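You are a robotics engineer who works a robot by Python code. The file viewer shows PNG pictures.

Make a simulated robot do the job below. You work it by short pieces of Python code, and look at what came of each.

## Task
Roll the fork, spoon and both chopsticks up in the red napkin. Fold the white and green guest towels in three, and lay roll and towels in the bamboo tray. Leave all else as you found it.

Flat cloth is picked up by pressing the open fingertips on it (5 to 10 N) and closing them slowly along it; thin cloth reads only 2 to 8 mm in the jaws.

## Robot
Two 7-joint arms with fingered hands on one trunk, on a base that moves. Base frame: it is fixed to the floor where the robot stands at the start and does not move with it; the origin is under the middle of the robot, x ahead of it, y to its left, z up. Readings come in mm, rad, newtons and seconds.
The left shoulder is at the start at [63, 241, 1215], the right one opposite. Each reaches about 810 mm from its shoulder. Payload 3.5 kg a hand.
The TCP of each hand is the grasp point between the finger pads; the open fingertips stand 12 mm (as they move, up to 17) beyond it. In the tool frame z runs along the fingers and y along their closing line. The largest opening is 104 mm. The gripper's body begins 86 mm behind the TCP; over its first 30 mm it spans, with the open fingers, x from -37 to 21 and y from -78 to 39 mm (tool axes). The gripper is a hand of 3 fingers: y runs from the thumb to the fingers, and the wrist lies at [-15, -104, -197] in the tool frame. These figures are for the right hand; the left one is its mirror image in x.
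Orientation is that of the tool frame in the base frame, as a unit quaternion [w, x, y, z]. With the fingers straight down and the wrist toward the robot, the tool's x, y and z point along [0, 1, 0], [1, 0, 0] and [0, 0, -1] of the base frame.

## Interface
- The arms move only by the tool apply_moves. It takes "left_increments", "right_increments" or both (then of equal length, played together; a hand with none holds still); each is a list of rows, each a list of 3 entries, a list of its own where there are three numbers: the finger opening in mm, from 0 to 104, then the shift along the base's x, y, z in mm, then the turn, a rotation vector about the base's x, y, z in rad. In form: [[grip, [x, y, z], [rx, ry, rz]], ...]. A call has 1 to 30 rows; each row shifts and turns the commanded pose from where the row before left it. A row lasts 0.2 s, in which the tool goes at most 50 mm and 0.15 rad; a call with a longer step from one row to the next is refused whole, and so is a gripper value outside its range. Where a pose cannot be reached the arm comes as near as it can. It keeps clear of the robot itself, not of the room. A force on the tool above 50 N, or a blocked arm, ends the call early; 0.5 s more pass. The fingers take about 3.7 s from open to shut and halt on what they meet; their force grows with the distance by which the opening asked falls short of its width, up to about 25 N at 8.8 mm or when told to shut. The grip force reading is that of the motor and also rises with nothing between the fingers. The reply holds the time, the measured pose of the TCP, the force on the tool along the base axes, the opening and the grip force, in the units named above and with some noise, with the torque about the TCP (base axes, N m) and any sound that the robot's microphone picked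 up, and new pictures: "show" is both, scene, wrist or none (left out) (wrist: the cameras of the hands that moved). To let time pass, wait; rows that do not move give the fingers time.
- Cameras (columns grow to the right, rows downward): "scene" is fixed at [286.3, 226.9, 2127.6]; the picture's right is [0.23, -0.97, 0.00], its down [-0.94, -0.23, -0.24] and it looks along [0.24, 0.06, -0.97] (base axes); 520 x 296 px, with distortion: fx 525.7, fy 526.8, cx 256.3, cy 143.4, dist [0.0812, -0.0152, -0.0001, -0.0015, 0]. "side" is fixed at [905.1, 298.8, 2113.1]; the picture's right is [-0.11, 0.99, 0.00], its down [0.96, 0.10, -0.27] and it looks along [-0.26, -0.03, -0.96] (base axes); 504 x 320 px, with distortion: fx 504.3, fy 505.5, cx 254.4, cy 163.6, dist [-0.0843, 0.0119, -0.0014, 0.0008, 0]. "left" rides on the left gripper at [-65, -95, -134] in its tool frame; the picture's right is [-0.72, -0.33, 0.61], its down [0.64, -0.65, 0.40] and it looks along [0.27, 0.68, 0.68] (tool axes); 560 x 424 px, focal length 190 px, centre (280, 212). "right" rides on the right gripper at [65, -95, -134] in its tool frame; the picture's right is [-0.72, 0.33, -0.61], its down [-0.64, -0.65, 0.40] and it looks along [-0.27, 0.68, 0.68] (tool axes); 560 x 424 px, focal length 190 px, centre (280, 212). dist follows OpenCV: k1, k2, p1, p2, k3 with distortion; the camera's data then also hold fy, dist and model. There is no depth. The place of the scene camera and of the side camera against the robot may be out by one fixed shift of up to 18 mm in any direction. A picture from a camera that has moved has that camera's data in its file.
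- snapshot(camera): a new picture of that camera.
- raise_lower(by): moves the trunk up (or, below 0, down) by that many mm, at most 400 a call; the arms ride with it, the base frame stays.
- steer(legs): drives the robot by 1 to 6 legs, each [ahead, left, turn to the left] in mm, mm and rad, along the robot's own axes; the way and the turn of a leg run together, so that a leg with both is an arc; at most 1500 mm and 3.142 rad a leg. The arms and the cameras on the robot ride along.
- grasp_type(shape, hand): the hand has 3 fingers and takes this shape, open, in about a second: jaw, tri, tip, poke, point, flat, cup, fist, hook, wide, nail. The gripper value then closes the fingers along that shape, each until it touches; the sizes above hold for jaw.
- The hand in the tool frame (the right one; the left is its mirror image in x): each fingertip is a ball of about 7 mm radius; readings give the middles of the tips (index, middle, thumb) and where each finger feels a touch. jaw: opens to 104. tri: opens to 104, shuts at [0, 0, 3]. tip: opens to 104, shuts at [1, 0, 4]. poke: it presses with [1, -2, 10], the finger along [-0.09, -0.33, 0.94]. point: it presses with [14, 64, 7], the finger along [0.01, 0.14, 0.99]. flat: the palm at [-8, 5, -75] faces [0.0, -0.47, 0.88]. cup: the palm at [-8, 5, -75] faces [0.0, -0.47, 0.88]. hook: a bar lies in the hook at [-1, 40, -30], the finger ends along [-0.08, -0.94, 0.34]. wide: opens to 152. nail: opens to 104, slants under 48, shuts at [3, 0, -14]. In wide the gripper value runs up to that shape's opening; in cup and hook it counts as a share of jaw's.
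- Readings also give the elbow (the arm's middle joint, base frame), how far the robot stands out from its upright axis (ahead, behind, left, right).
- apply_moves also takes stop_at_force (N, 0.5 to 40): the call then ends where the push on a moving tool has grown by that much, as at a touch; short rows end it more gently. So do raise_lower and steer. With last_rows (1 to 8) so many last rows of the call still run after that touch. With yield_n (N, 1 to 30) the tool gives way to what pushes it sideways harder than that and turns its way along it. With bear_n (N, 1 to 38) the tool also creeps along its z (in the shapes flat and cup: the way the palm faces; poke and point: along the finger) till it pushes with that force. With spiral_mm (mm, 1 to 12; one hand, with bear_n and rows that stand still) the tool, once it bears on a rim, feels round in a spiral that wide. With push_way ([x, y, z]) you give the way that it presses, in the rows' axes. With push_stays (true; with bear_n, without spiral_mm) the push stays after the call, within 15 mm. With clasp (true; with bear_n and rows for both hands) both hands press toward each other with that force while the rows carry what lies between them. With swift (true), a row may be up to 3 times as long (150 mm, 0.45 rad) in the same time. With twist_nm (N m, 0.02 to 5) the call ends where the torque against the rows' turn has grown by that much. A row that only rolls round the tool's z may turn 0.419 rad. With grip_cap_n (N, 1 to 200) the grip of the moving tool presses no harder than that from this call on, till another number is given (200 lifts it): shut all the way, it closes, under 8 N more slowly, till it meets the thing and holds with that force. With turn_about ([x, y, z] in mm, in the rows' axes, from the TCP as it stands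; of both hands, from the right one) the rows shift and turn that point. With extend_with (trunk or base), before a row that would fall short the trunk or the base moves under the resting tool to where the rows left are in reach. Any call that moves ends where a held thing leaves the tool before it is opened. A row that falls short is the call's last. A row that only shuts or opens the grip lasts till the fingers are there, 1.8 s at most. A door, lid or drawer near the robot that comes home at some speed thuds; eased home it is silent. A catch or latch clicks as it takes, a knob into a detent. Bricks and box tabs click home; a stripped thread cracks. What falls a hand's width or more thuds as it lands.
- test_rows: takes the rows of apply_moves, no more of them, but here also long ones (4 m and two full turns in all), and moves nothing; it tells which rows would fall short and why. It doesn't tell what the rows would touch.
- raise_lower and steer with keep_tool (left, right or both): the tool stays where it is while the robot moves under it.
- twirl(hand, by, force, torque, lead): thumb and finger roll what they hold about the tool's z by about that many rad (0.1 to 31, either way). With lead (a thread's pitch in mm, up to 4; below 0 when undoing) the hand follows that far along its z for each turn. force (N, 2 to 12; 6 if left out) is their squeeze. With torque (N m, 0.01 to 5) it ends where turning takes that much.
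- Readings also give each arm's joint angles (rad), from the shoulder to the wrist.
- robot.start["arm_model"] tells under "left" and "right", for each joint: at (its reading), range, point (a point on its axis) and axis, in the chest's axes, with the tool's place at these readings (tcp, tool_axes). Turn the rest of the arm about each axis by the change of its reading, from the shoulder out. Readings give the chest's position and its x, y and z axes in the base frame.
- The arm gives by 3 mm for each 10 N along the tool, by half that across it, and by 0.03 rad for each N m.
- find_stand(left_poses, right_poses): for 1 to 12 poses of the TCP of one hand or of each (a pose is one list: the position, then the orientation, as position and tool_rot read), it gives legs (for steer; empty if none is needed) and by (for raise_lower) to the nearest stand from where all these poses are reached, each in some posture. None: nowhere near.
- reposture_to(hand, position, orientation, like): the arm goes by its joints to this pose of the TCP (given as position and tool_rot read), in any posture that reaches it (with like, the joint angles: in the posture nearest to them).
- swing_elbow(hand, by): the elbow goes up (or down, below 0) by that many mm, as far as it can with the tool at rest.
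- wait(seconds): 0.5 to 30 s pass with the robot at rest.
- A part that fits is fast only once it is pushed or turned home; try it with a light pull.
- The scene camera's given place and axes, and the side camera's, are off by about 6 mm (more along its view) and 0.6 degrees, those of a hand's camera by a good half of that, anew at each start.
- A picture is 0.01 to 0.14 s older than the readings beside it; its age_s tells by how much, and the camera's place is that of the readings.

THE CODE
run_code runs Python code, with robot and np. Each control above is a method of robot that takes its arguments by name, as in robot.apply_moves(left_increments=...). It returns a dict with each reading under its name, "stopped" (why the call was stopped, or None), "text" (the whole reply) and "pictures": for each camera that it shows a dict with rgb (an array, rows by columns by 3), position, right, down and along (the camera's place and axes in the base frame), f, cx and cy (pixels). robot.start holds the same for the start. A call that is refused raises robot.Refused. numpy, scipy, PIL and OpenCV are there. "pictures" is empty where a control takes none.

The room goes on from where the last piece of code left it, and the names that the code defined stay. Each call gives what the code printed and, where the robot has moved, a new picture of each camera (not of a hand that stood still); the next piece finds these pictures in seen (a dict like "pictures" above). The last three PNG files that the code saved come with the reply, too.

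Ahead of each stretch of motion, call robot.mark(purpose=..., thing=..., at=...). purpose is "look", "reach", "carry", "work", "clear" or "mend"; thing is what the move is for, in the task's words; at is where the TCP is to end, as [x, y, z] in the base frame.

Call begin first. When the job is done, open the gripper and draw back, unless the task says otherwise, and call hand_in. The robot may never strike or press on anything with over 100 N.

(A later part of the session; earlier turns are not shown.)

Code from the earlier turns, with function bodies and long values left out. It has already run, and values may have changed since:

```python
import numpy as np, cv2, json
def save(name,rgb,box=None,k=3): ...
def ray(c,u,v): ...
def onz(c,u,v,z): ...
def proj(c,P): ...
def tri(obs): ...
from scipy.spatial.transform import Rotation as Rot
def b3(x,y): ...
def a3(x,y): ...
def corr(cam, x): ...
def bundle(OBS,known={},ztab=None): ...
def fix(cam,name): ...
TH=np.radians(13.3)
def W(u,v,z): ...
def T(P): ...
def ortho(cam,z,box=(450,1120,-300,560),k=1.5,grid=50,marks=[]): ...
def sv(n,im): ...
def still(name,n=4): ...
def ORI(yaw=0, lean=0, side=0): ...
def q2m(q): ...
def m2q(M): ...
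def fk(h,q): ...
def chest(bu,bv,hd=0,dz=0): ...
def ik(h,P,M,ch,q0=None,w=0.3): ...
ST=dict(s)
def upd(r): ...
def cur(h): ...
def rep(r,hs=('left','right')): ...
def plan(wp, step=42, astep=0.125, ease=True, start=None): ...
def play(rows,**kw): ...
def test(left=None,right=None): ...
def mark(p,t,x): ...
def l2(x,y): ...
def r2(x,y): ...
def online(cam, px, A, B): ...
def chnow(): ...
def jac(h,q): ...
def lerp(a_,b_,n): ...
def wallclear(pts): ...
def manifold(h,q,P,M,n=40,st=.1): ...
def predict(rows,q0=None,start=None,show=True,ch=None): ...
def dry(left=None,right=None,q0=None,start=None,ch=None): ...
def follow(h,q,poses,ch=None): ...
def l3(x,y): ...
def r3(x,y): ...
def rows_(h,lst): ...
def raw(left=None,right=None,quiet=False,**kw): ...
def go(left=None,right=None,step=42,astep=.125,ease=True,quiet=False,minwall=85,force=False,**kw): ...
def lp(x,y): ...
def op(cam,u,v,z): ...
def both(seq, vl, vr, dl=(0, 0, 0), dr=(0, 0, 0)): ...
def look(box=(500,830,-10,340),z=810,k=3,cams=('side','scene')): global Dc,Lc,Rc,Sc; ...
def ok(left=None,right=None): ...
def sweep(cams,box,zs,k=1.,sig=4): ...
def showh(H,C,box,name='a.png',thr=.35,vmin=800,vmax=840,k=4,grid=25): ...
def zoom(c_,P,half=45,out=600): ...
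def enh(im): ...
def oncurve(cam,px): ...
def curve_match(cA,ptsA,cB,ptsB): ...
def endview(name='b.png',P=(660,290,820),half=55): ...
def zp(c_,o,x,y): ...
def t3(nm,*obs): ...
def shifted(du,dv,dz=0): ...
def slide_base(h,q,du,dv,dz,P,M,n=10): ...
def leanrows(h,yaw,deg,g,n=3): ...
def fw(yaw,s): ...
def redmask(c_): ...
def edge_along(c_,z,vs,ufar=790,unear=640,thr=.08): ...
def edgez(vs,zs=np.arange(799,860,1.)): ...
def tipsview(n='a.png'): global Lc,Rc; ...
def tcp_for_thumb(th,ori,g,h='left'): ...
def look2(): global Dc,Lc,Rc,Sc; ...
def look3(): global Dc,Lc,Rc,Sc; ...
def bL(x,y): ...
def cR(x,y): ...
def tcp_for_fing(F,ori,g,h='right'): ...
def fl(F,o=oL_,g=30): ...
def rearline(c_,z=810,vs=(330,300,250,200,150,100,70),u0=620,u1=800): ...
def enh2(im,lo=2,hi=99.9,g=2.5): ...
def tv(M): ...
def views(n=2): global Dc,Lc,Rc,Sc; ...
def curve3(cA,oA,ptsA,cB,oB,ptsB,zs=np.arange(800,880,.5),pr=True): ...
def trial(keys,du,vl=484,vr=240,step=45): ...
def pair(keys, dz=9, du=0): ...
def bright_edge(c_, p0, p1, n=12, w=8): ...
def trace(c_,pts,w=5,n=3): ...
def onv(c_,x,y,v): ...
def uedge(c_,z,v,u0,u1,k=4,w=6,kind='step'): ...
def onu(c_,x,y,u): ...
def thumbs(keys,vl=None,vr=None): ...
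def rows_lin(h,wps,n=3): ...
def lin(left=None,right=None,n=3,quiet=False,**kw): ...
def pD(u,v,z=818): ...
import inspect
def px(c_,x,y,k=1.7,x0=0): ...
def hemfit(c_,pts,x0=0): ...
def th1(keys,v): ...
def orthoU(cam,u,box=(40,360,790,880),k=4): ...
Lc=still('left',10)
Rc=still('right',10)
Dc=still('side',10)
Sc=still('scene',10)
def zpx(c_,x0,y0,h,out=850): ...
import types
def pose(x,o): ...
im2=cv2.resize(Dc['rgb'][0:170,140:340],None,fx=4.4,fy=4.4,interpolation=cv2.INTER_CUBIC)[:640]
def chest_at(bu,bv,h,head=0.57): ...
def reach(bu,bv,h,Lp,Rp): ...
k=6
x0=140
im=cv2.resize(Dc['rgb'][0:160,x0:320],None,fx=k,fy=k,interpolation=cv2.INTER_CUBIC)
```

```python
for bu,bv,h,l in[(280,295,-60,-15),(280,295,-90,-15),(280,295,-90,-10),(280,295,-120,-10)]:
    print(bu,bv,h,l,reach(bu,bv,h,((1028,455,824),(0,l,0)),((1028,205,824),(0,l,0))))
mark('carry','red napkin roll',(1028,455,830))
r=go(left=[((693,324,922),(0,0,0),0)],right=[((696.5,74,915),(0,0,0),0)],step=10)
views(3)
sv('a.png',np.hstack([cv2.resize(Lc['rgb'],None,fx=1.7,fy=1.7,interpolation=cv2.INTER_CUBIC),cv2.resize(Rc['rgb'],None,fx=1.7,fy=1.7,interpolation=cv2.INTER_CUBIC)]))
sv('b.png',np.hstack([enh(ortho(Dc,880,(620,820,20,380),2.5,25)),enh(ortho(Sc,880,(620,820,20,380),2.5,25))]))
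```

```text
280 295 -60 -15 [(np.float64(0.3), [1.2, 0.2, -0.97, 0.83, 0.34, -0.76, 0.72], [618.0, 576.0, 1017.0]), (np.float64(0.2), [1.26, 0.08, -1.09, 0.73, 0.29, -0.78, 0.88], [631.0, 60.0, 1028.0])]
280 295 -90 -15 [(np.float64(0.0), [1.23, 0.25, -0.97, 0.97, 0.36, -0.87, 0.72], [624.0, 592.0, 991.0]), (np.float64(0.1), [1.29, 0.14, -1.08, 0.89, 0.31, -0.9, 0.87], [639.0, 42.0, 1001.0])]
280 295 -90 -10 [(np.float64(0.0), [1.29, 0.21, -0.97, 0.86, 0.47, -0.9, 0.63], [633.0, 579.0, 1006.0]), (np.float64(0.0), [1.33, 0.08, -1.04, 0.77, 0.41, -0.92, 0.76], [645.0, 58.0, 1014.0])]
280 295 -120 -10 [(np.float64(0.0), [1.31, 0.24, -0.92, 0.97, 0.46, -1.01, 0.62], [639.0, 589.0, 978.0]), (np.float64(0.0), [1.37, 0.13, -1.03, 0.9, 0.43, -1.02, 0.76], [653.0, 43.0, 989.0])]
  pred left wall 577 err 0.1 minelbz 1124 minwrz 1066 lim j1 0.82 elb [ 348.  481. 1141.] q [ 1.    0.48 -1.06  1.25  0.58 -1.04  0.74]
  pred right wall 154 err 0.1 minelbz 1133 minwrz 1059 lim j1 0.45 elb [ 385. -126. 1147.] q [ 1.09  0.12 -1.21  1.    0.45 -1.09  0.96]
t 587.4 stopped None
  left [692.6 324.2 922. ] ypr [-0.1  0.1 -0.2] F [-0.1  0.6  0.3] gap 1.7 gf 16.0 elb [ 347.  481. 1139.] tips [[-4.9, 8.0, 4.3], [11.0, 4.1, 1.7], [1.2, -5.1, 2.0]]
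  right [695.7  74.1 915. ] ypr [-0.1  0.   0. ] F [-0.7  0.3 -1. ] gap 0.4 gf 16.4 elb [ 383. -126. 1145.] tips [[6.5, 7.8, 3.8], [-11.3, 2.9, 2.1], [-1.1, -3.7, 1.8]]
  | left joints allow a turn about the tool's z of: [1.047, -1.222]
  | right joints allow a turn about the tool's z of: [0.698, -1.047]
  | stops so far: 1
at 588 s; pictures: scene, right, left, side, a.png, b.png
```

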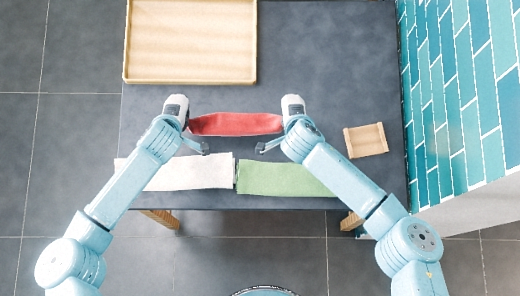

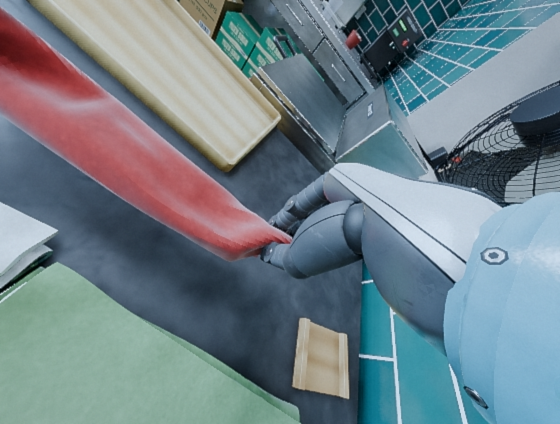

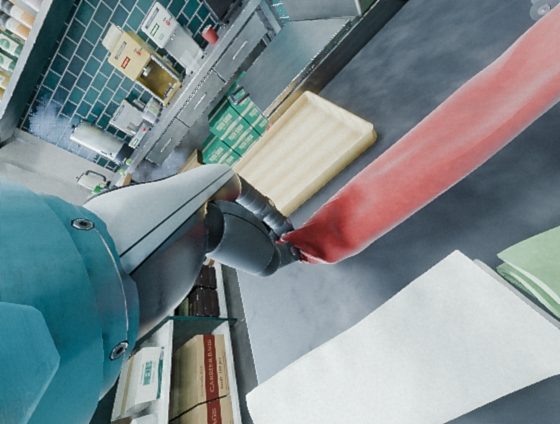

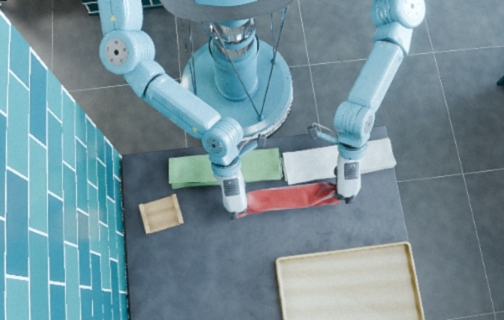

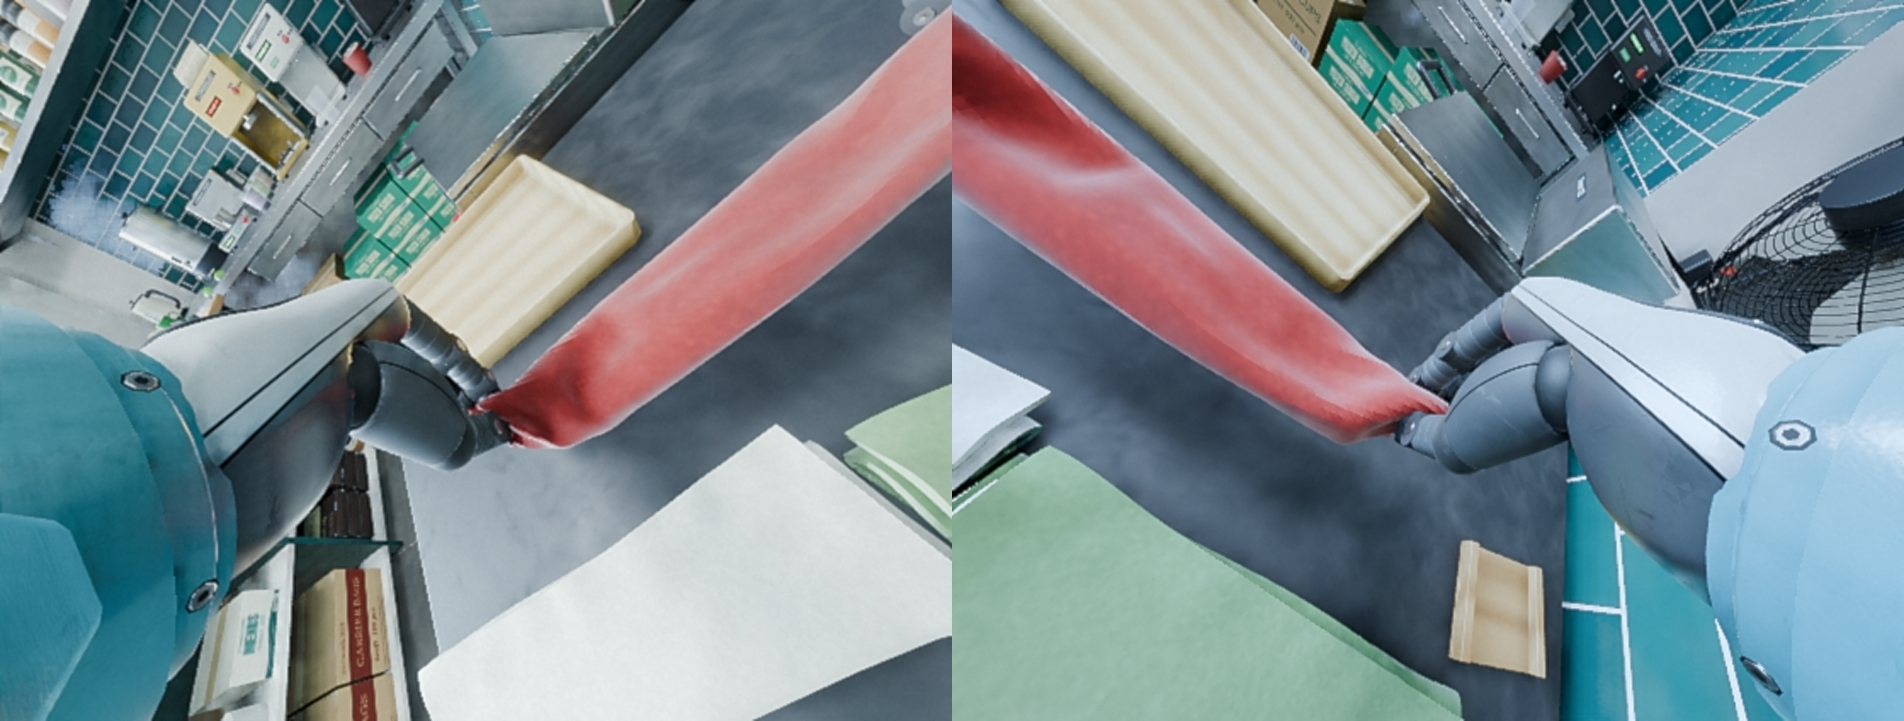

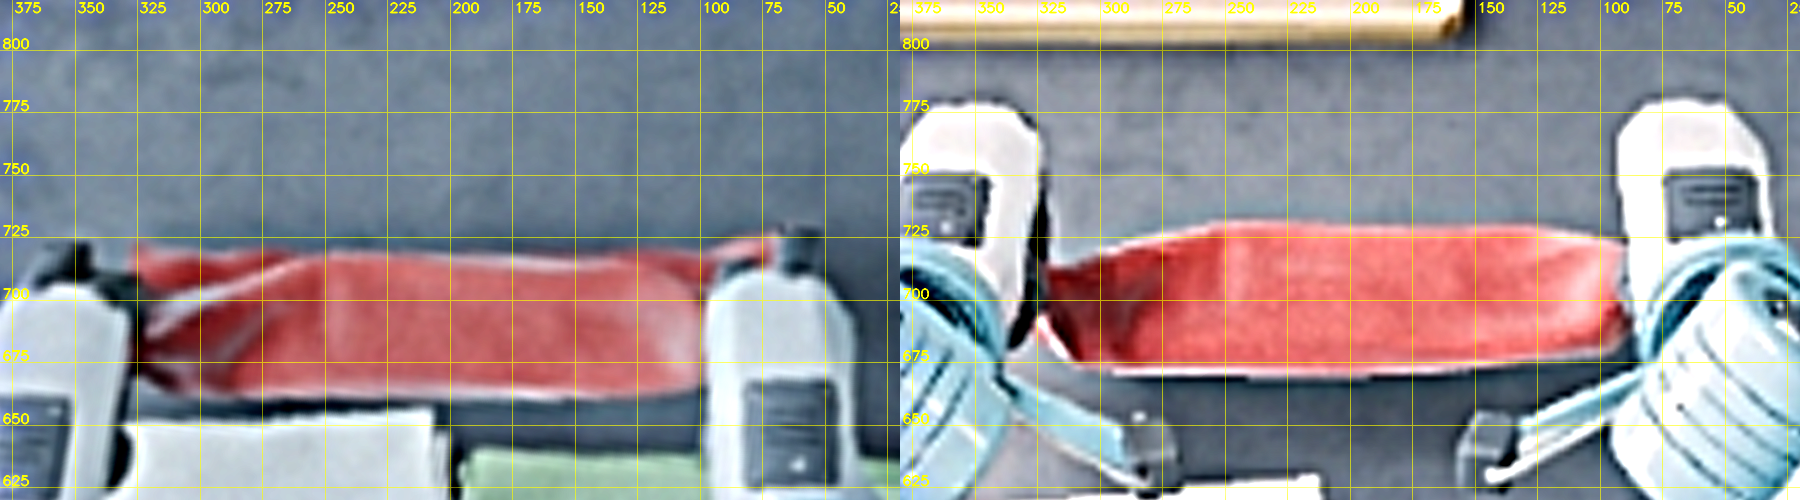

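```python
r=upd(robot.steer(legs=[[205,166,0]]));rep(r)
print(T(np.r_[ST['robot x, y, heading'][:2],0]),np.degrees(ST['robot x, y, heading'][2]-TH),ST['stands out'])
views(3)
sv('a.png',np.hstack([cv2.resize(Lc['rgb'],None,fx=1.7,fy=1.7,interpolation=cv2.INTER_CUBIC),cv2.resize(Rc['rgb'],None,fx=1.7,fy=1.7,interpolation=cv2.INTER_CUBIC)]))
sv('b.png',np.hstack([cv2.resize(Dc['rgb'][:296],None,fx=1.8,fy=1.8,interpolation=cv2.INTER_CUBIC),cv2.resize(Sc['rgb'],None,fx=1.8,fy=1.8,interpolation=cv2.INTER_CUBIC)]))
```

```text
t 590.0 stopped None
  left [892.6 490.4 921.4] ypr [ 0.   0.  -0.3] F [ 0.7  0.2 -0.4] gap 1.7 gf 15.9 elb [ 546.  647. 1139.] tips [[-4.9, 8.0, 4.3], [11.0, 4.1, 1.7], [1.2, -5.1, 2.0]]
  right [896.4 240.2 914.9] ypr [0.  0.2 0. ] F [-0.4  0.3 -0.5] gap 0.4 gf 15.7 elb [ 584.   40. 1145.] tips [[6.5, 7.8, 3.8], [-11.3, 2.9, 2.1], [-1.1, -3.7, 1.8]]
  | stops so far: 1
[272.84 283.95   0.  ] 0.22180396508742622 [670.0, 240.0, 440.0, 320.0]
at 591 s; pictures: scene, right, left, side, a.png, b.png
```

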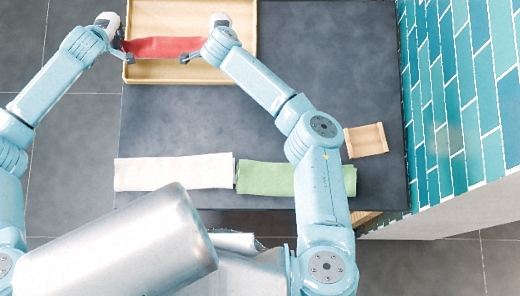

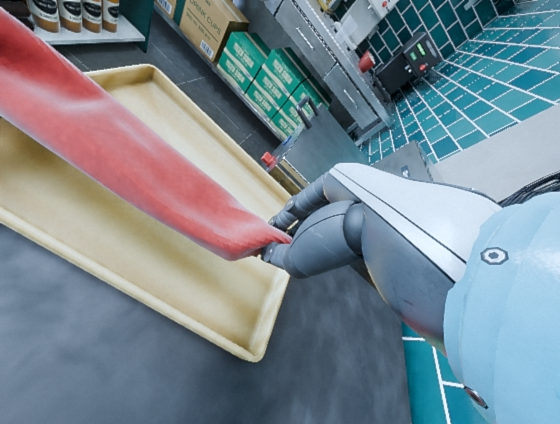

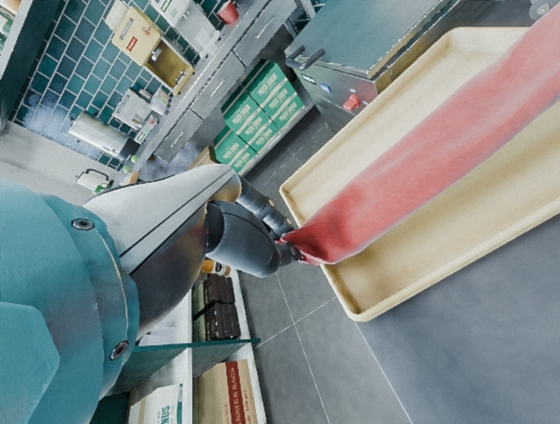

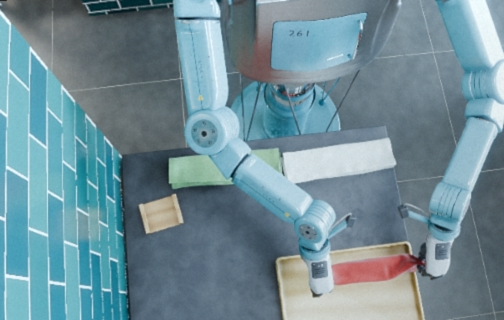

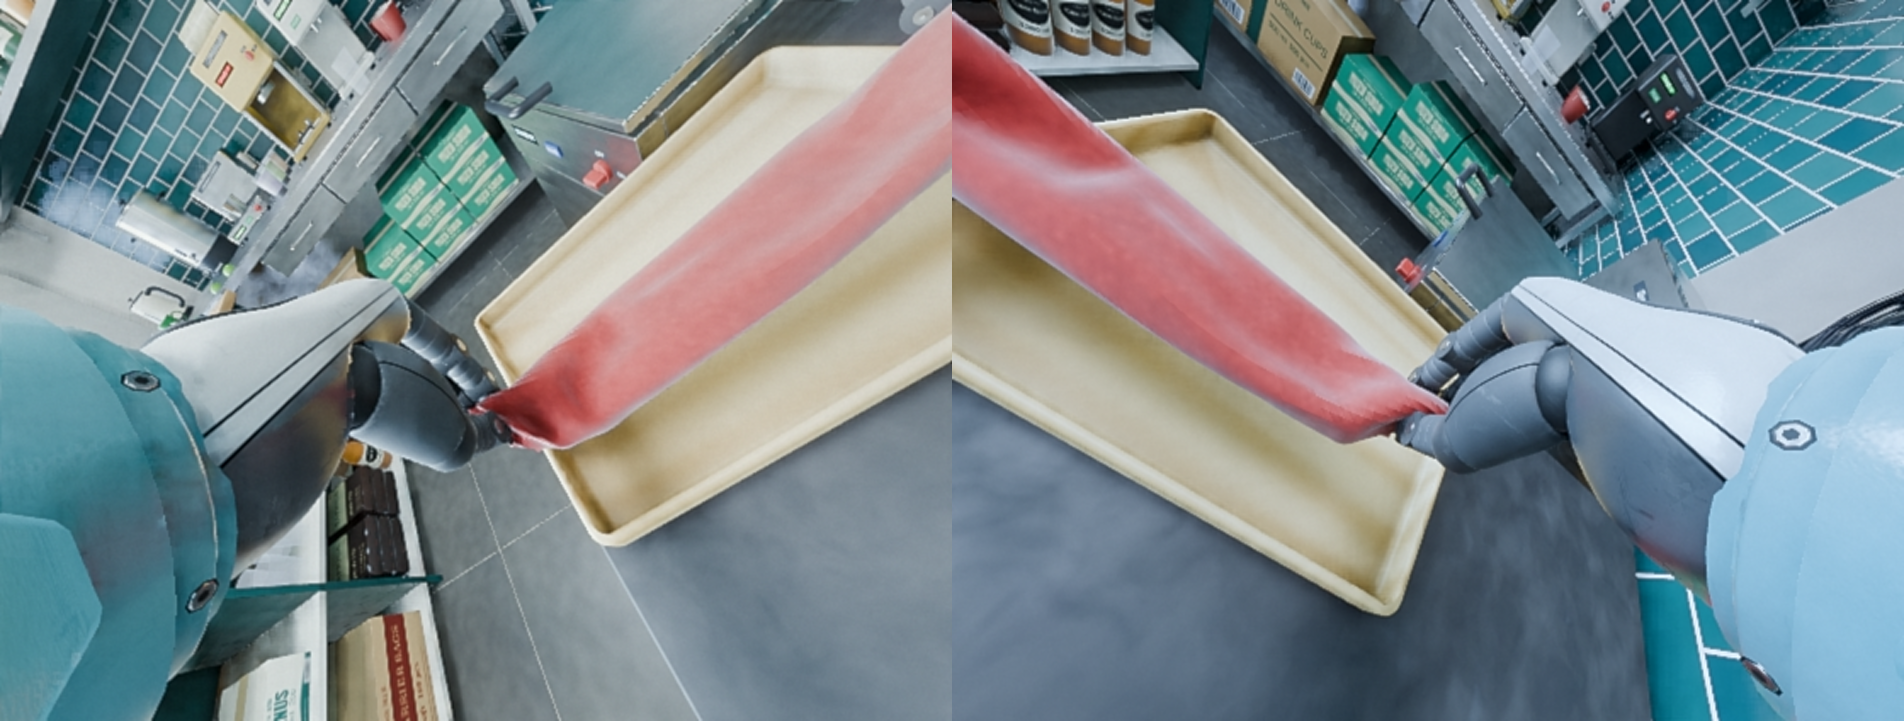

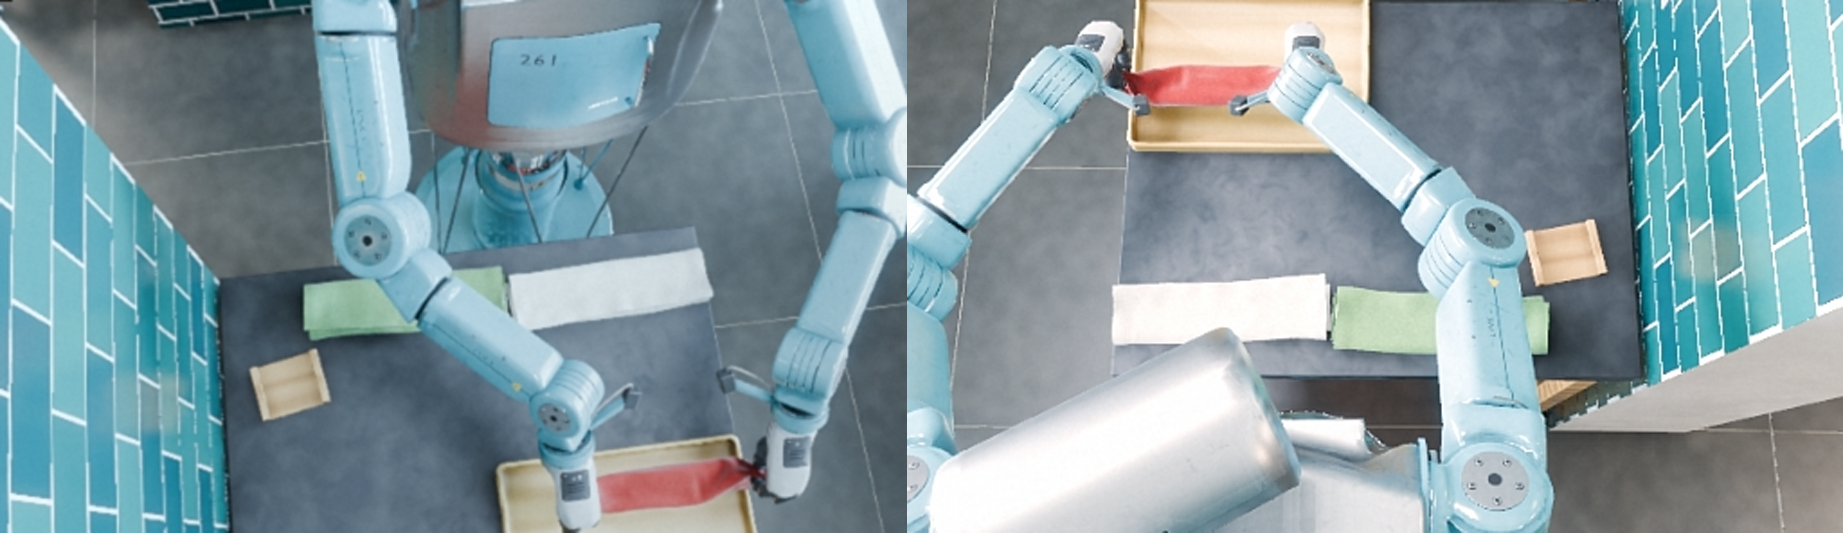

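```python
for z in(900,950,1000,1050,1100):
    A=T(onz(Dc,195,3.7,z))-np.array([74,123,0]);B=T(onz(Dc,271.7,68.3,z))-np.array([272.8,284,0])
    print(z,A.round(),B.round(),'bottom edge',(T(onz(Dc,295,83,z))-np.array([272.8,284,0])).round())
sv('a.png',np.hstack([enh(ortho(Lc,829,(790,1110,130,530),2.2,25)),enh(ortho(Rc,829,(790,1110,130,530),2.2,25))]))
sv('b.png',np.hstack([enh(ortho(Lc,806,(790,1110,130,530),2.2,25)),enh(ortho(Rc,806,(790,1110,130,530),2.2,25))]))
```

```text
900 [  45. -104.  900.] [ 69. -78. 900.] bottom edge [119. -23. 900.]
950 [  79. -102.  950.] [ 94. -83. 950.] bottom edge [142. -30. 950.]
1000 [ 113.  -99. 1000.] [ 119.  -88. 1000.] bottom edge [ 164.  -37. 1000.]
1050 [ 147.  -97. 1050.] [ 143.  -94. 1050.] bottom edge [ 187.  -45. 1050.]
1100 [ 181.  -94. 1100.] [ 168.  -99. 1100.] bottom edge [ 209.  -52. 1100.]
at 591 s; pictures: a.png, b.png
```

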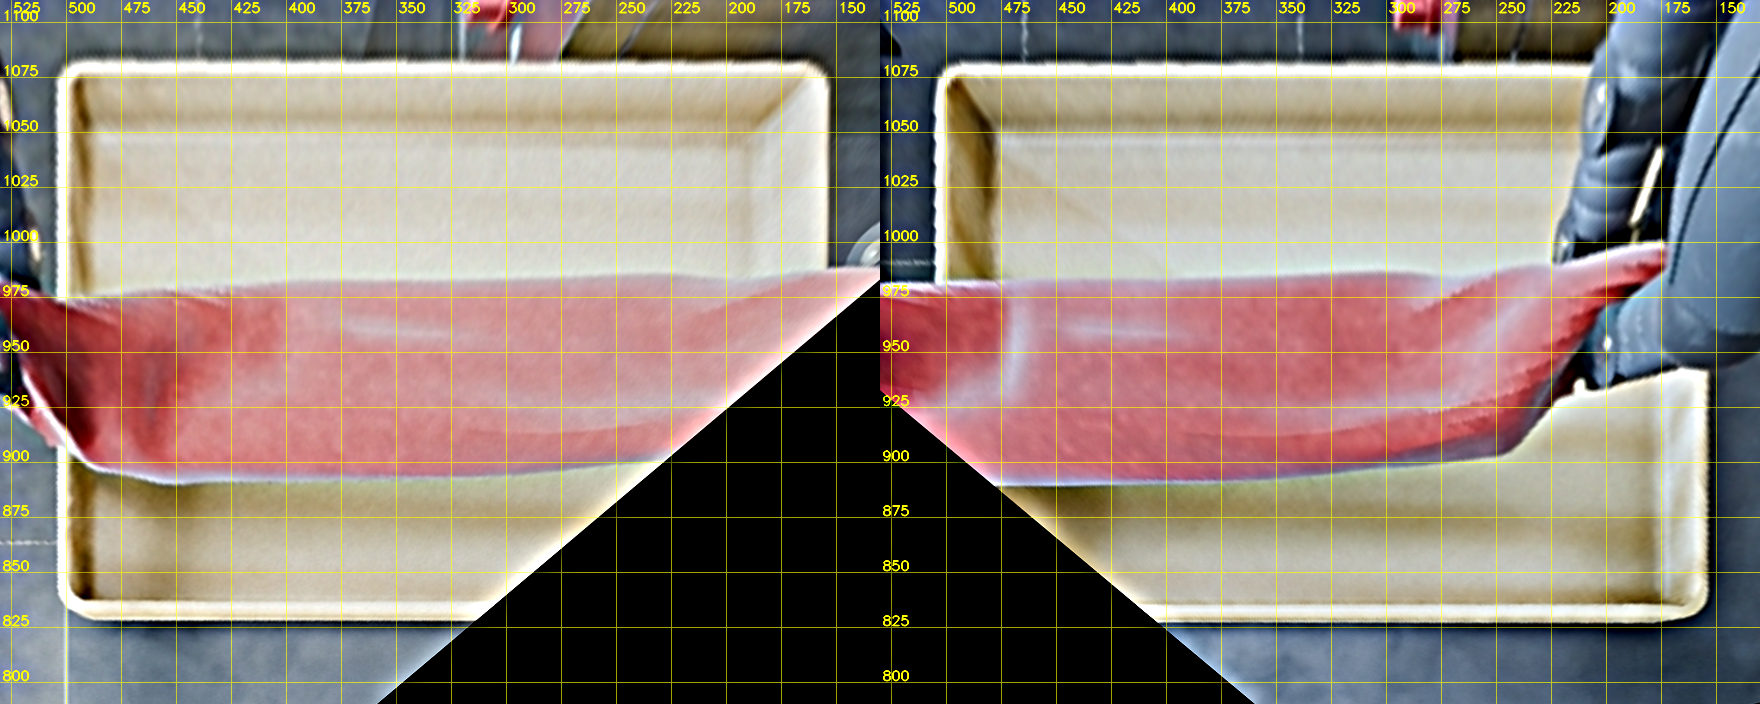

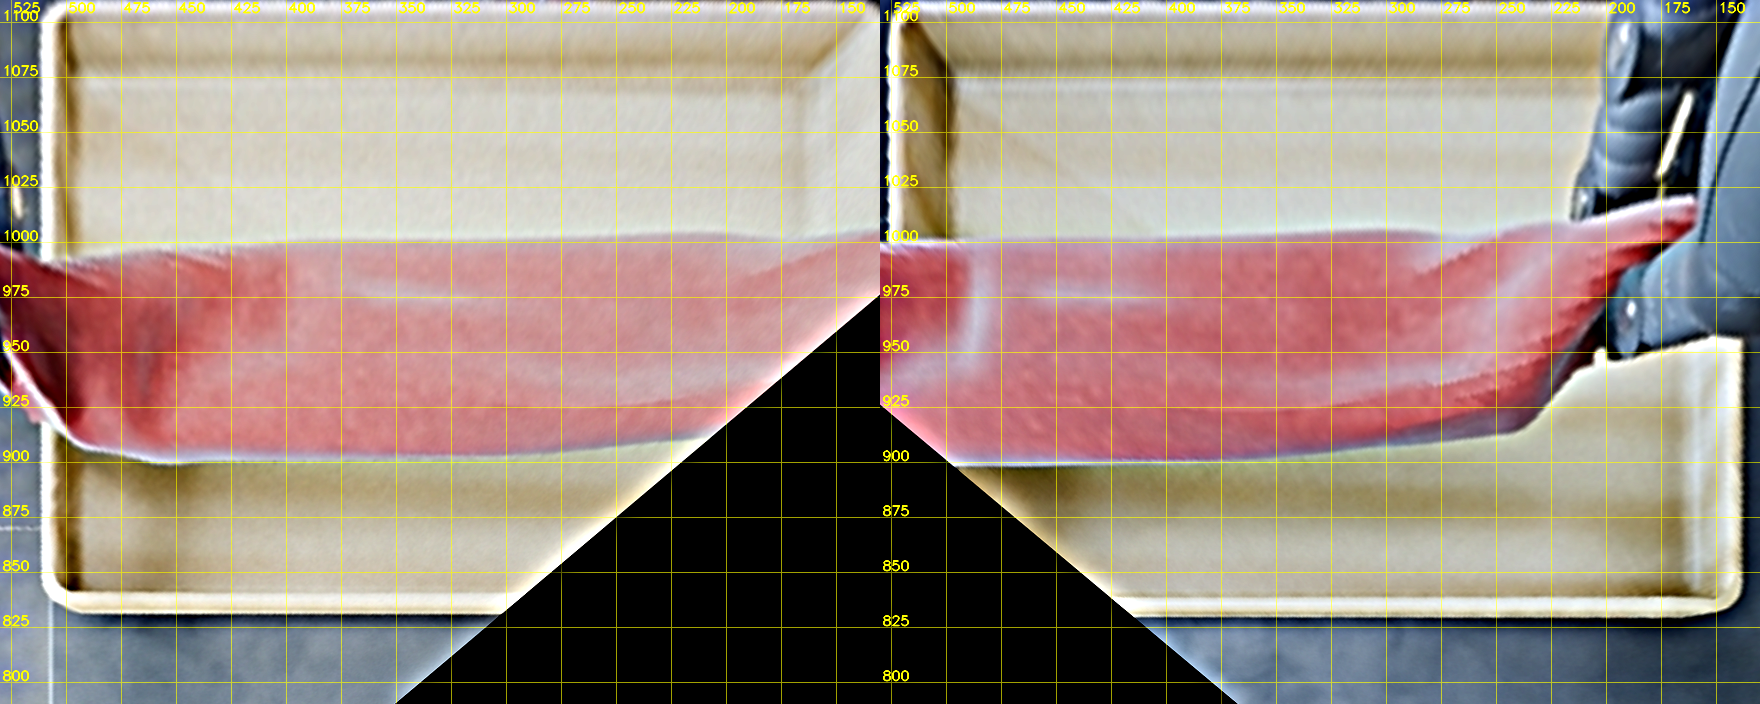

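```python
for h,l in[(-70,-15),(-100,-15),(-100,-10),(-130,-10),(-130,-5),(-130,-15)]:
    print(h,l,reach(273,284,h,((1040,455,822),(0,l,0)),((1042,205,822),(0,l,0))))
```

```text
-70 -15 [(np.float64(0.0), [1.26, 0.15, -0.93, 0.66, 0.39, -0.69, 0.6], [622.0, 550.0, 1021.0]), (np.float64(0.1), [1.35, -0.09, -1.02, 0.38, 0.32, -0.64, 0.75], [633.0, 98.0, 1046.0])]
-100 -15 [(np.float64(0.0), [1.29, 0.22, -0.94, 0.84, 0.41, -0.81, 0.64], [627.0, 570.0, 993.0]), (np.float64(0.1), [1.36, 0.03, -1.06, 0.67, 0.34, -0.81, 0.81], [641.0, 64.0, 1010.0])]
-100 -10 [(np.float64(0.0), [1.35, 0.16, -0.94, 0.69, 0.52, -0.84, 0.53], [636.0, 554.0, 1011.0]), (np.float64(0.1), [1.44, -0.06, -1.04, 0.45, 0.48, -0.79, 0.66], [646.0, 90.0, 1034.0])]
-130 -10 [(np.float64(0.0), [1.39, 0.22, -0.95, 0.83, 0.54, -0.95, 0.56], [642.0, 571.0, 986.0]), (np.float64(0.1), [1.45, 0.02, -1.03, 0.67, 0.47, -0.94, 0.7], [654.0, 65.0, 1001.0])]
-130 -5 [(np.float64(0.0), [1.46, 0.15, -0.95, 0.66, 0.63, -0.97, 0.46], [651.0, 550.0, 1006.0]), (np.float64(0.2), [1.54, -0.1, -0.97, 0.38, 0.56, -0.9, 0.53], [656.0, 100.0, 1029.0])]
-130 -15 [(np.float64(0.0), [1.33, 0.27, -0.95, 0.96, 0.43, -0.91, 0.66], [633.0, 585.0, 970.0]), (np.float64(0.1), [1.39, 0.08, -1.04, 0.82, 0.35, -0.93, 0.81], [649.0, 47.0, 983.0])]
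at 591 s; pictures: none, as the robot has not moved
```

```python
r=upd(robot.raise_lower(by=-195,keep_tool='both'));rep(r)
print(T(ST['chest position']),ST['chest axes'],ST['left_joint angles'],ST['right_joint angles'])
lp_=[((925,462,890),(0,-3,0),0),((955,455,868),(0,-5,0),0),((995,455,852),(0,-9,0),0),((1025,455,838),(0,-12,0),0),((1040,455,824),(0,-13,0),0)]
rp_=[((928,212,883),(0,-3,0),0),((958,205,862),(0,-5,0),0),((998,205,847),(0,-9,0),0),((1027,205,835),(0,-12,0),0),((1042,205,823),(0,-13,0),0)]
rows=plan(dict(left=lp_,right=rp_),14,.1,True);predict(rows);print(robot.test_rows(**rows)['text'])
```

```text
t 594.9 stopped None
  left [892.4 490.5 922.1] ypr [ 0.   0.  -0.3] F [-0.6  0.8  0.5] gap 1.7 gf 16.1 elb [ 611.  690. 1004.] tips [[-4.9, 8.0, 4.3], [11.0, 4.1, 1.7], [1.2, -5.1, 2.0]]
  right [896.4 240.2 915.4] ypr [0.1 0.  0. ] F [-0.5 -0.2 -0.3] gap 0.4 gf 15.9 elb [ 663.    1. 1005.] tips [[6.5, 7.8, 3.8], [-11.3, 2.9, 2.1], [-1.1, -3.7, 1.8]]
  | stops so far: 1
[ 355.73  286.86 1102.2 ] [[0.9458, 0.2336, -0.2255], [-0.2398, 0.9708, 0.0], [0.2189, 0.0541, 0.9743]] [1.353, 0.63, -0.869, 1.751, 0.768, -1.592, 0.791] [1.433, 0.241, -1.014, 1.569, 0.593, -1.684, 0.984]
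  pred left wall 708 err 0.3 minelbz 981 minwrz 993 lim j5 0.43 elb [644. 596. 981.] q [ 1.34  0.3  -1.    1.02  0.46 -0.95  0.7 ]
  pred right wall 220 err 0.3 minelbz 986 minwrz 992 lim j5 0.34 elb [661.  37. 991.] q [ 1.39  0.12 -1.08  0.89  0.38 -0.97  0.84]
every row is in reach
left fingertips at the last pose, as now bent (base frame): [[917.0, 679.0, 822.0], [909.0, 693.0, 823.0], [903.0, 682.0, 821.0]]
right fingertips at the last pose, as now bent (base frame): [[973.0, 448.0, 821.0], [972.0, 429.0, 821.0], [963.0, 437.0, 820.0]]
at 595 s; pictures: scene, side
```

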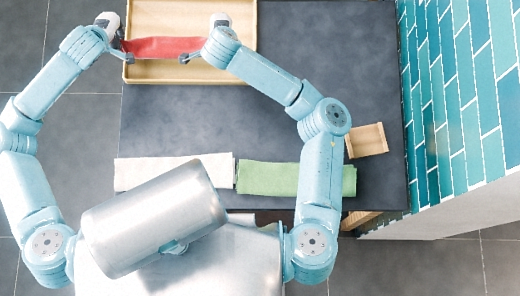

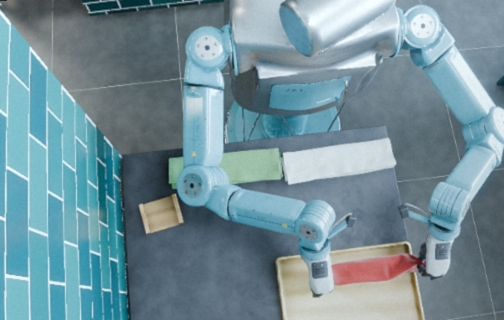

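```python
lp_=[((918,463,895),(0,-3,0),0),((942,455,872),(0,-5,0),0),((972,455,858),(0,-7,0),0),((1002,455,853),(0,-9,0),0)]
rp_=[((921,213,888),(0,-3,0),0),((945,205,864),(0,-5,0),0),((975,205,849),(0,-7,0),0),((1004,205,843),(0,-9,0),0)]
mark('carry','red napkin roll',(1040,455,826))
r=go(left=lp_,right=rp_,step=11,astep=.1)
views(4)
sv('a.png',np.hstack([cv2.resize(Lc['rgb'],None,fx=1.7,fy=1.7,interpolation=cv2.INTER_CUBIC),cv2.resize(Rc['rgb'],None,fx=1.7,fy=1.7,interpolation=cv2.INTER_CUBIC)]))
sv('b.png',np.hstack([enh(ortho(Lc,815,(900,1100,150,510),2.4,25)),enh(ortho(Rc,815,(900,1100,150,510),2.4,25))]))
sv('c.png',np.hstack([enh(ortho(Dc,820,(900,1100,150,510),2.4,25)),enh(ortho(Sc,820,(900,1100,150,510),2.4,25))]))
```

```text
pred left wall 708 err 0.3 minelbz 981 minwrz 1031 lim j5 0.43 elb [638. 622. 985.] q [ 1.34  0.39 -0.98  1.26  0.52 -1.16  0.72]
  pred right wall 217 err 0.3 minelbz 982 minwrz 1021 lim j5 0.34 elb [658.  10. 988.] q [ 1.38  0.21 -1.07  1.15  0.44 -1.18  0.86]
t 598.9 stopped None
  left [1002.   454.7  852.9] ypr [-0.1 -8.8  0.2] F [-0.7 -0.3  0.3] gap 1.7 gf 16.0 elb [638. 620. 983.] tips [[-4.9, 8.0, 4.3], [11.0, 4.1, 1.7], [1.2, -5.1, 2.0]]
  right [1003.7  205.   842.6] ypr [-0.1 -8.9  0. ] F [-0.7  0.2 -0.5] gap 0.4 gf 16.3 elb [657.  12. 986.] tips [[6.5, 7.8, 3.8], [-11.3, 2.9, 2.1], [-1.1, -3.7, 1.8]]
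  | left joints allow a turn about the tool's z of: [1.222, -1.222]
  | right joints allow a turn about the tool's z of: [0.873, -1.222]
  | stops so far: 1
at 601 s; pictures: scene, right, left, side, a.png, b.png, c.png
```

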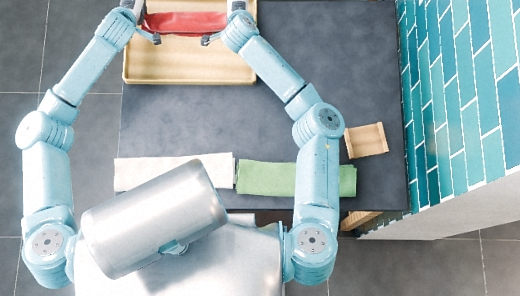

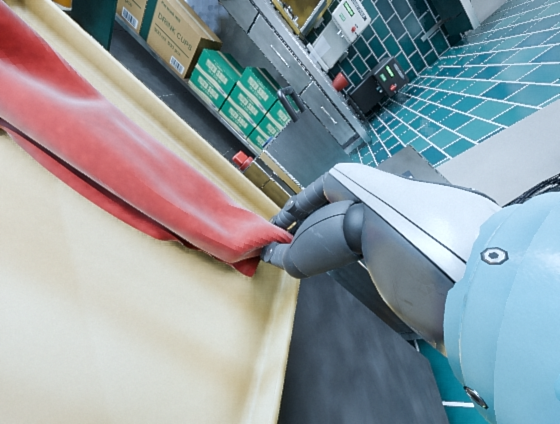

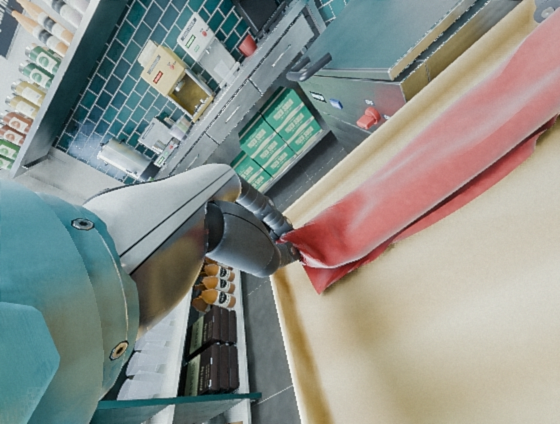

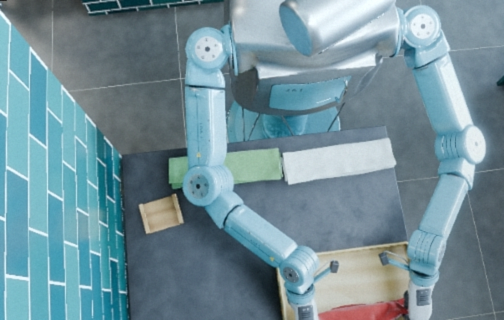

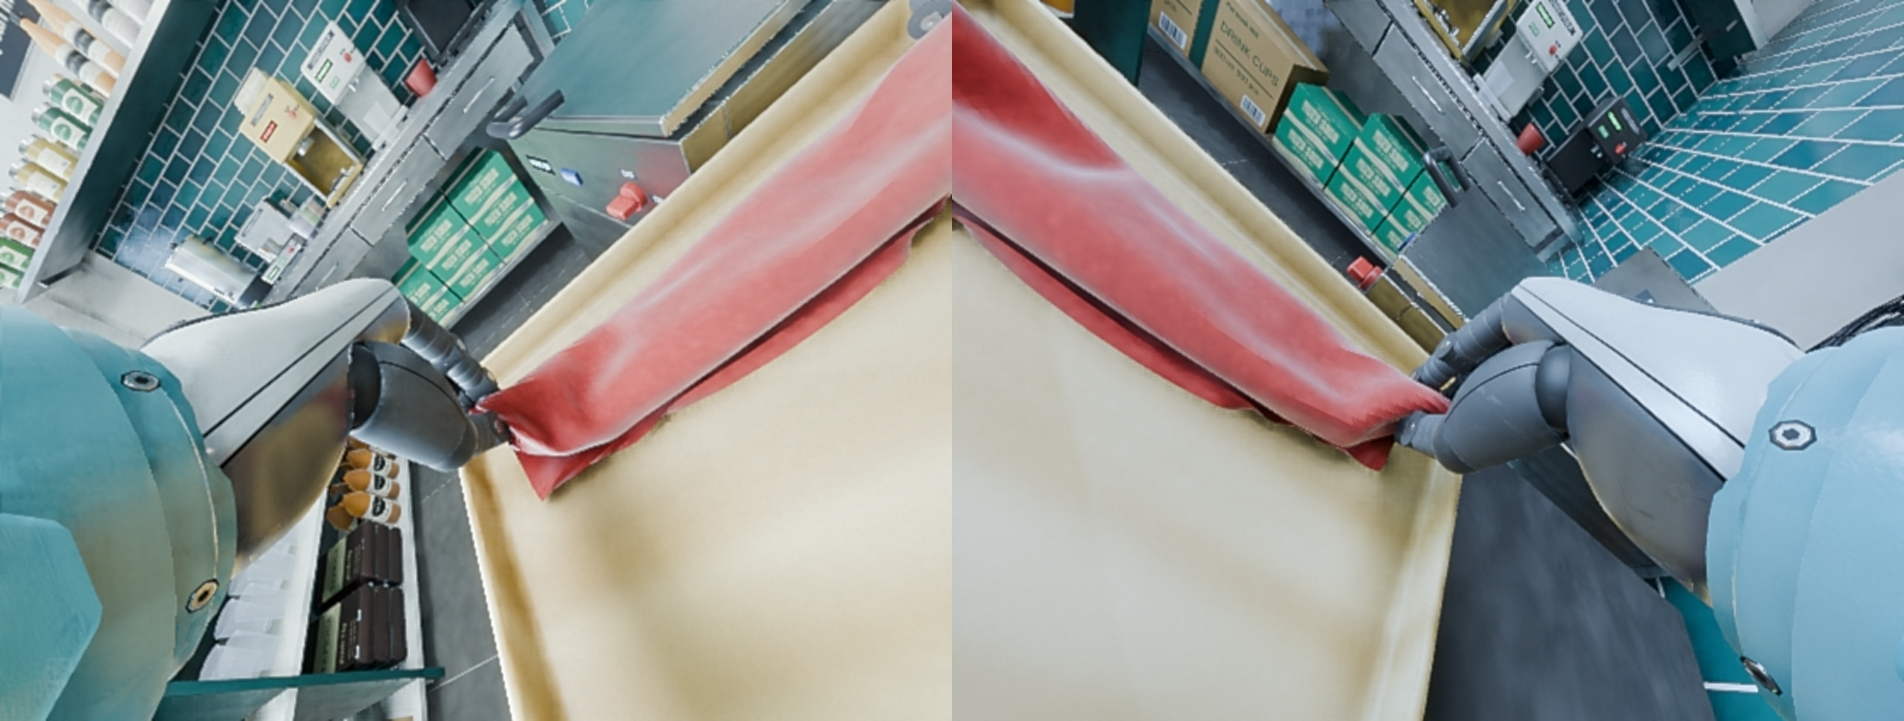

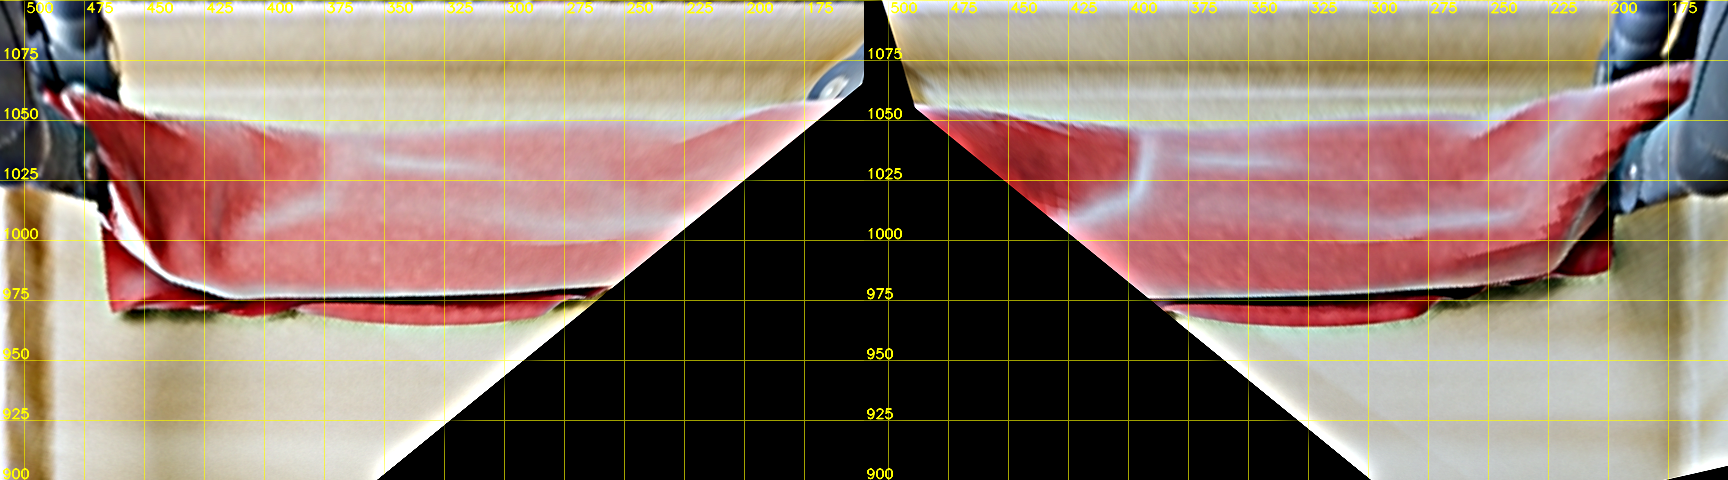

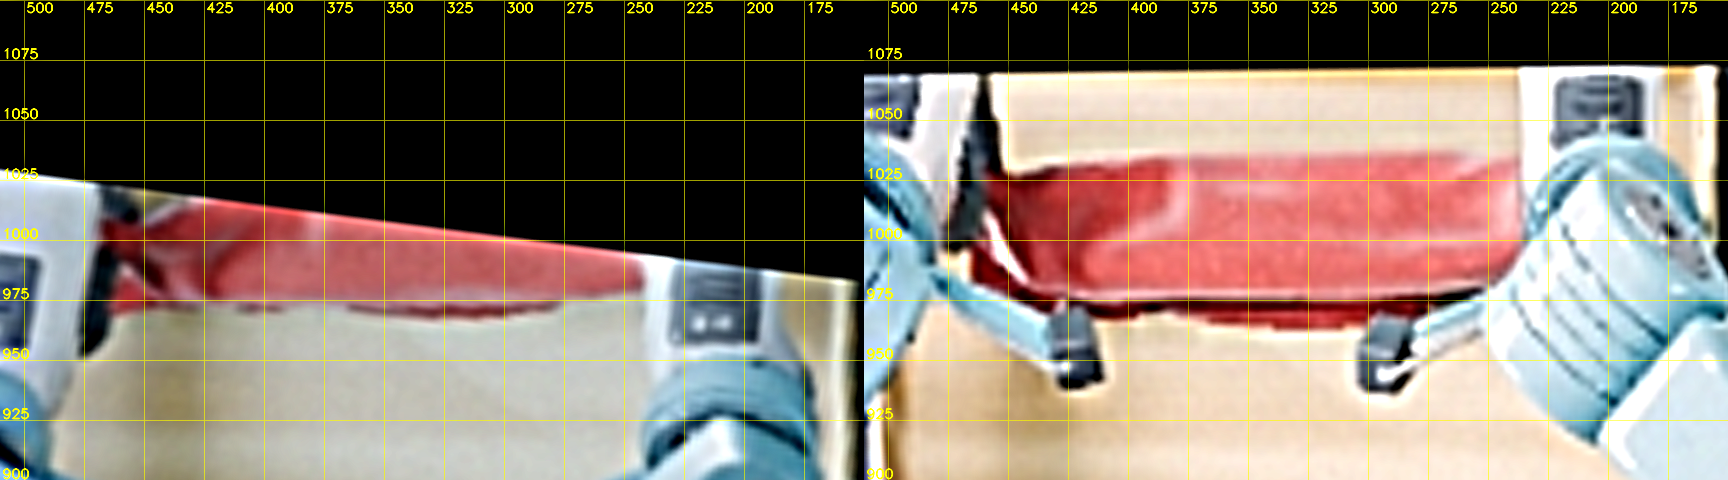

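```python
lp_=[((1026,455,849),(0,-11,0),0),((1038,456,840),(0,-12,0),0),((1042,457,829),(0,-12,0),0)]
rp_=[((1027,205,839),(0,-11,0),0),((1038,204.5,833),(0,-12,0),0),((1042,204,826),(0,-12,0),0)]
r=go(left=lp_,right=rp_,step=8,astep=.1)
views(4)
sv('a.png',np.hstack([cv2.resize(Lc['rgb'],None,fx=1.7,fy=1.7,interpolation=cv2.INTER_CUBIC),cv2.resize(Rc['rgb'],None,fx=1.7,fy=1.7,interpolation=cv2.INTER_CUBIC)]))
sv('b.png',np.hstack([enh(ortho(Lc,815,(940,1110,150,510),2.4,25)),enh(ortho(Rc,815,(940,1110,150,510),2.4,25))]))
sv('c.png',np.hstack([enh(ortho(Dc,820,(940,1110,150,510),2.4,25)),enh(ortho(Sc,820,(940,1110,150,510),2.4,25))]))
```

```text
pred left wall 707 err 0.2 minelbz 984 minwrz 1000 lim j1 0.69 elb [646. 592. 985.] q [ 1.35  0.29 -0.97  0.99  0.48 -0.96  0.66]
  pred right wall 252 err 0.2 minelbz 987 minwrz 997 lim j1 0.52 elb [662.  40. 993.] q [ 1.4   0.11 -1.05  0.88  0.39 -0.99  0.8 ]
t 602.6 stopped None
  left [1042.3  457.4  828.9] ypr [  0.  -12.1  -0.3] F [ 0.2 -0.1  0.7] gap 1.7 gf 16.2 elb [646. 592. 983.] tips [[-4.9, 8.0, 4.3], [11.0, 4.1, 1.7], [1.2, -5.1, 2.0]]
  right [1042.3  203.6  826.2] ypr [  0.2 -12.2  -0. ] F [-0.4 -0.2  0.5] gap 0.4 gf 16.3 elb [662.  40. 992.] tips [[6.5, 7.8, 3.8], [-11.3, 2.9, 2.1], [-0.6, -4.0, 1.3]]
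  | left joints allow a turn about the tool's z of: [0.698, -0.873]
  | right joints allow a turn about the tool's z of: [0.698, -0.698]
  | stops so far: 1
at 603 s; pictures: scene, right, left, side, a.png, b.png, c.png
```

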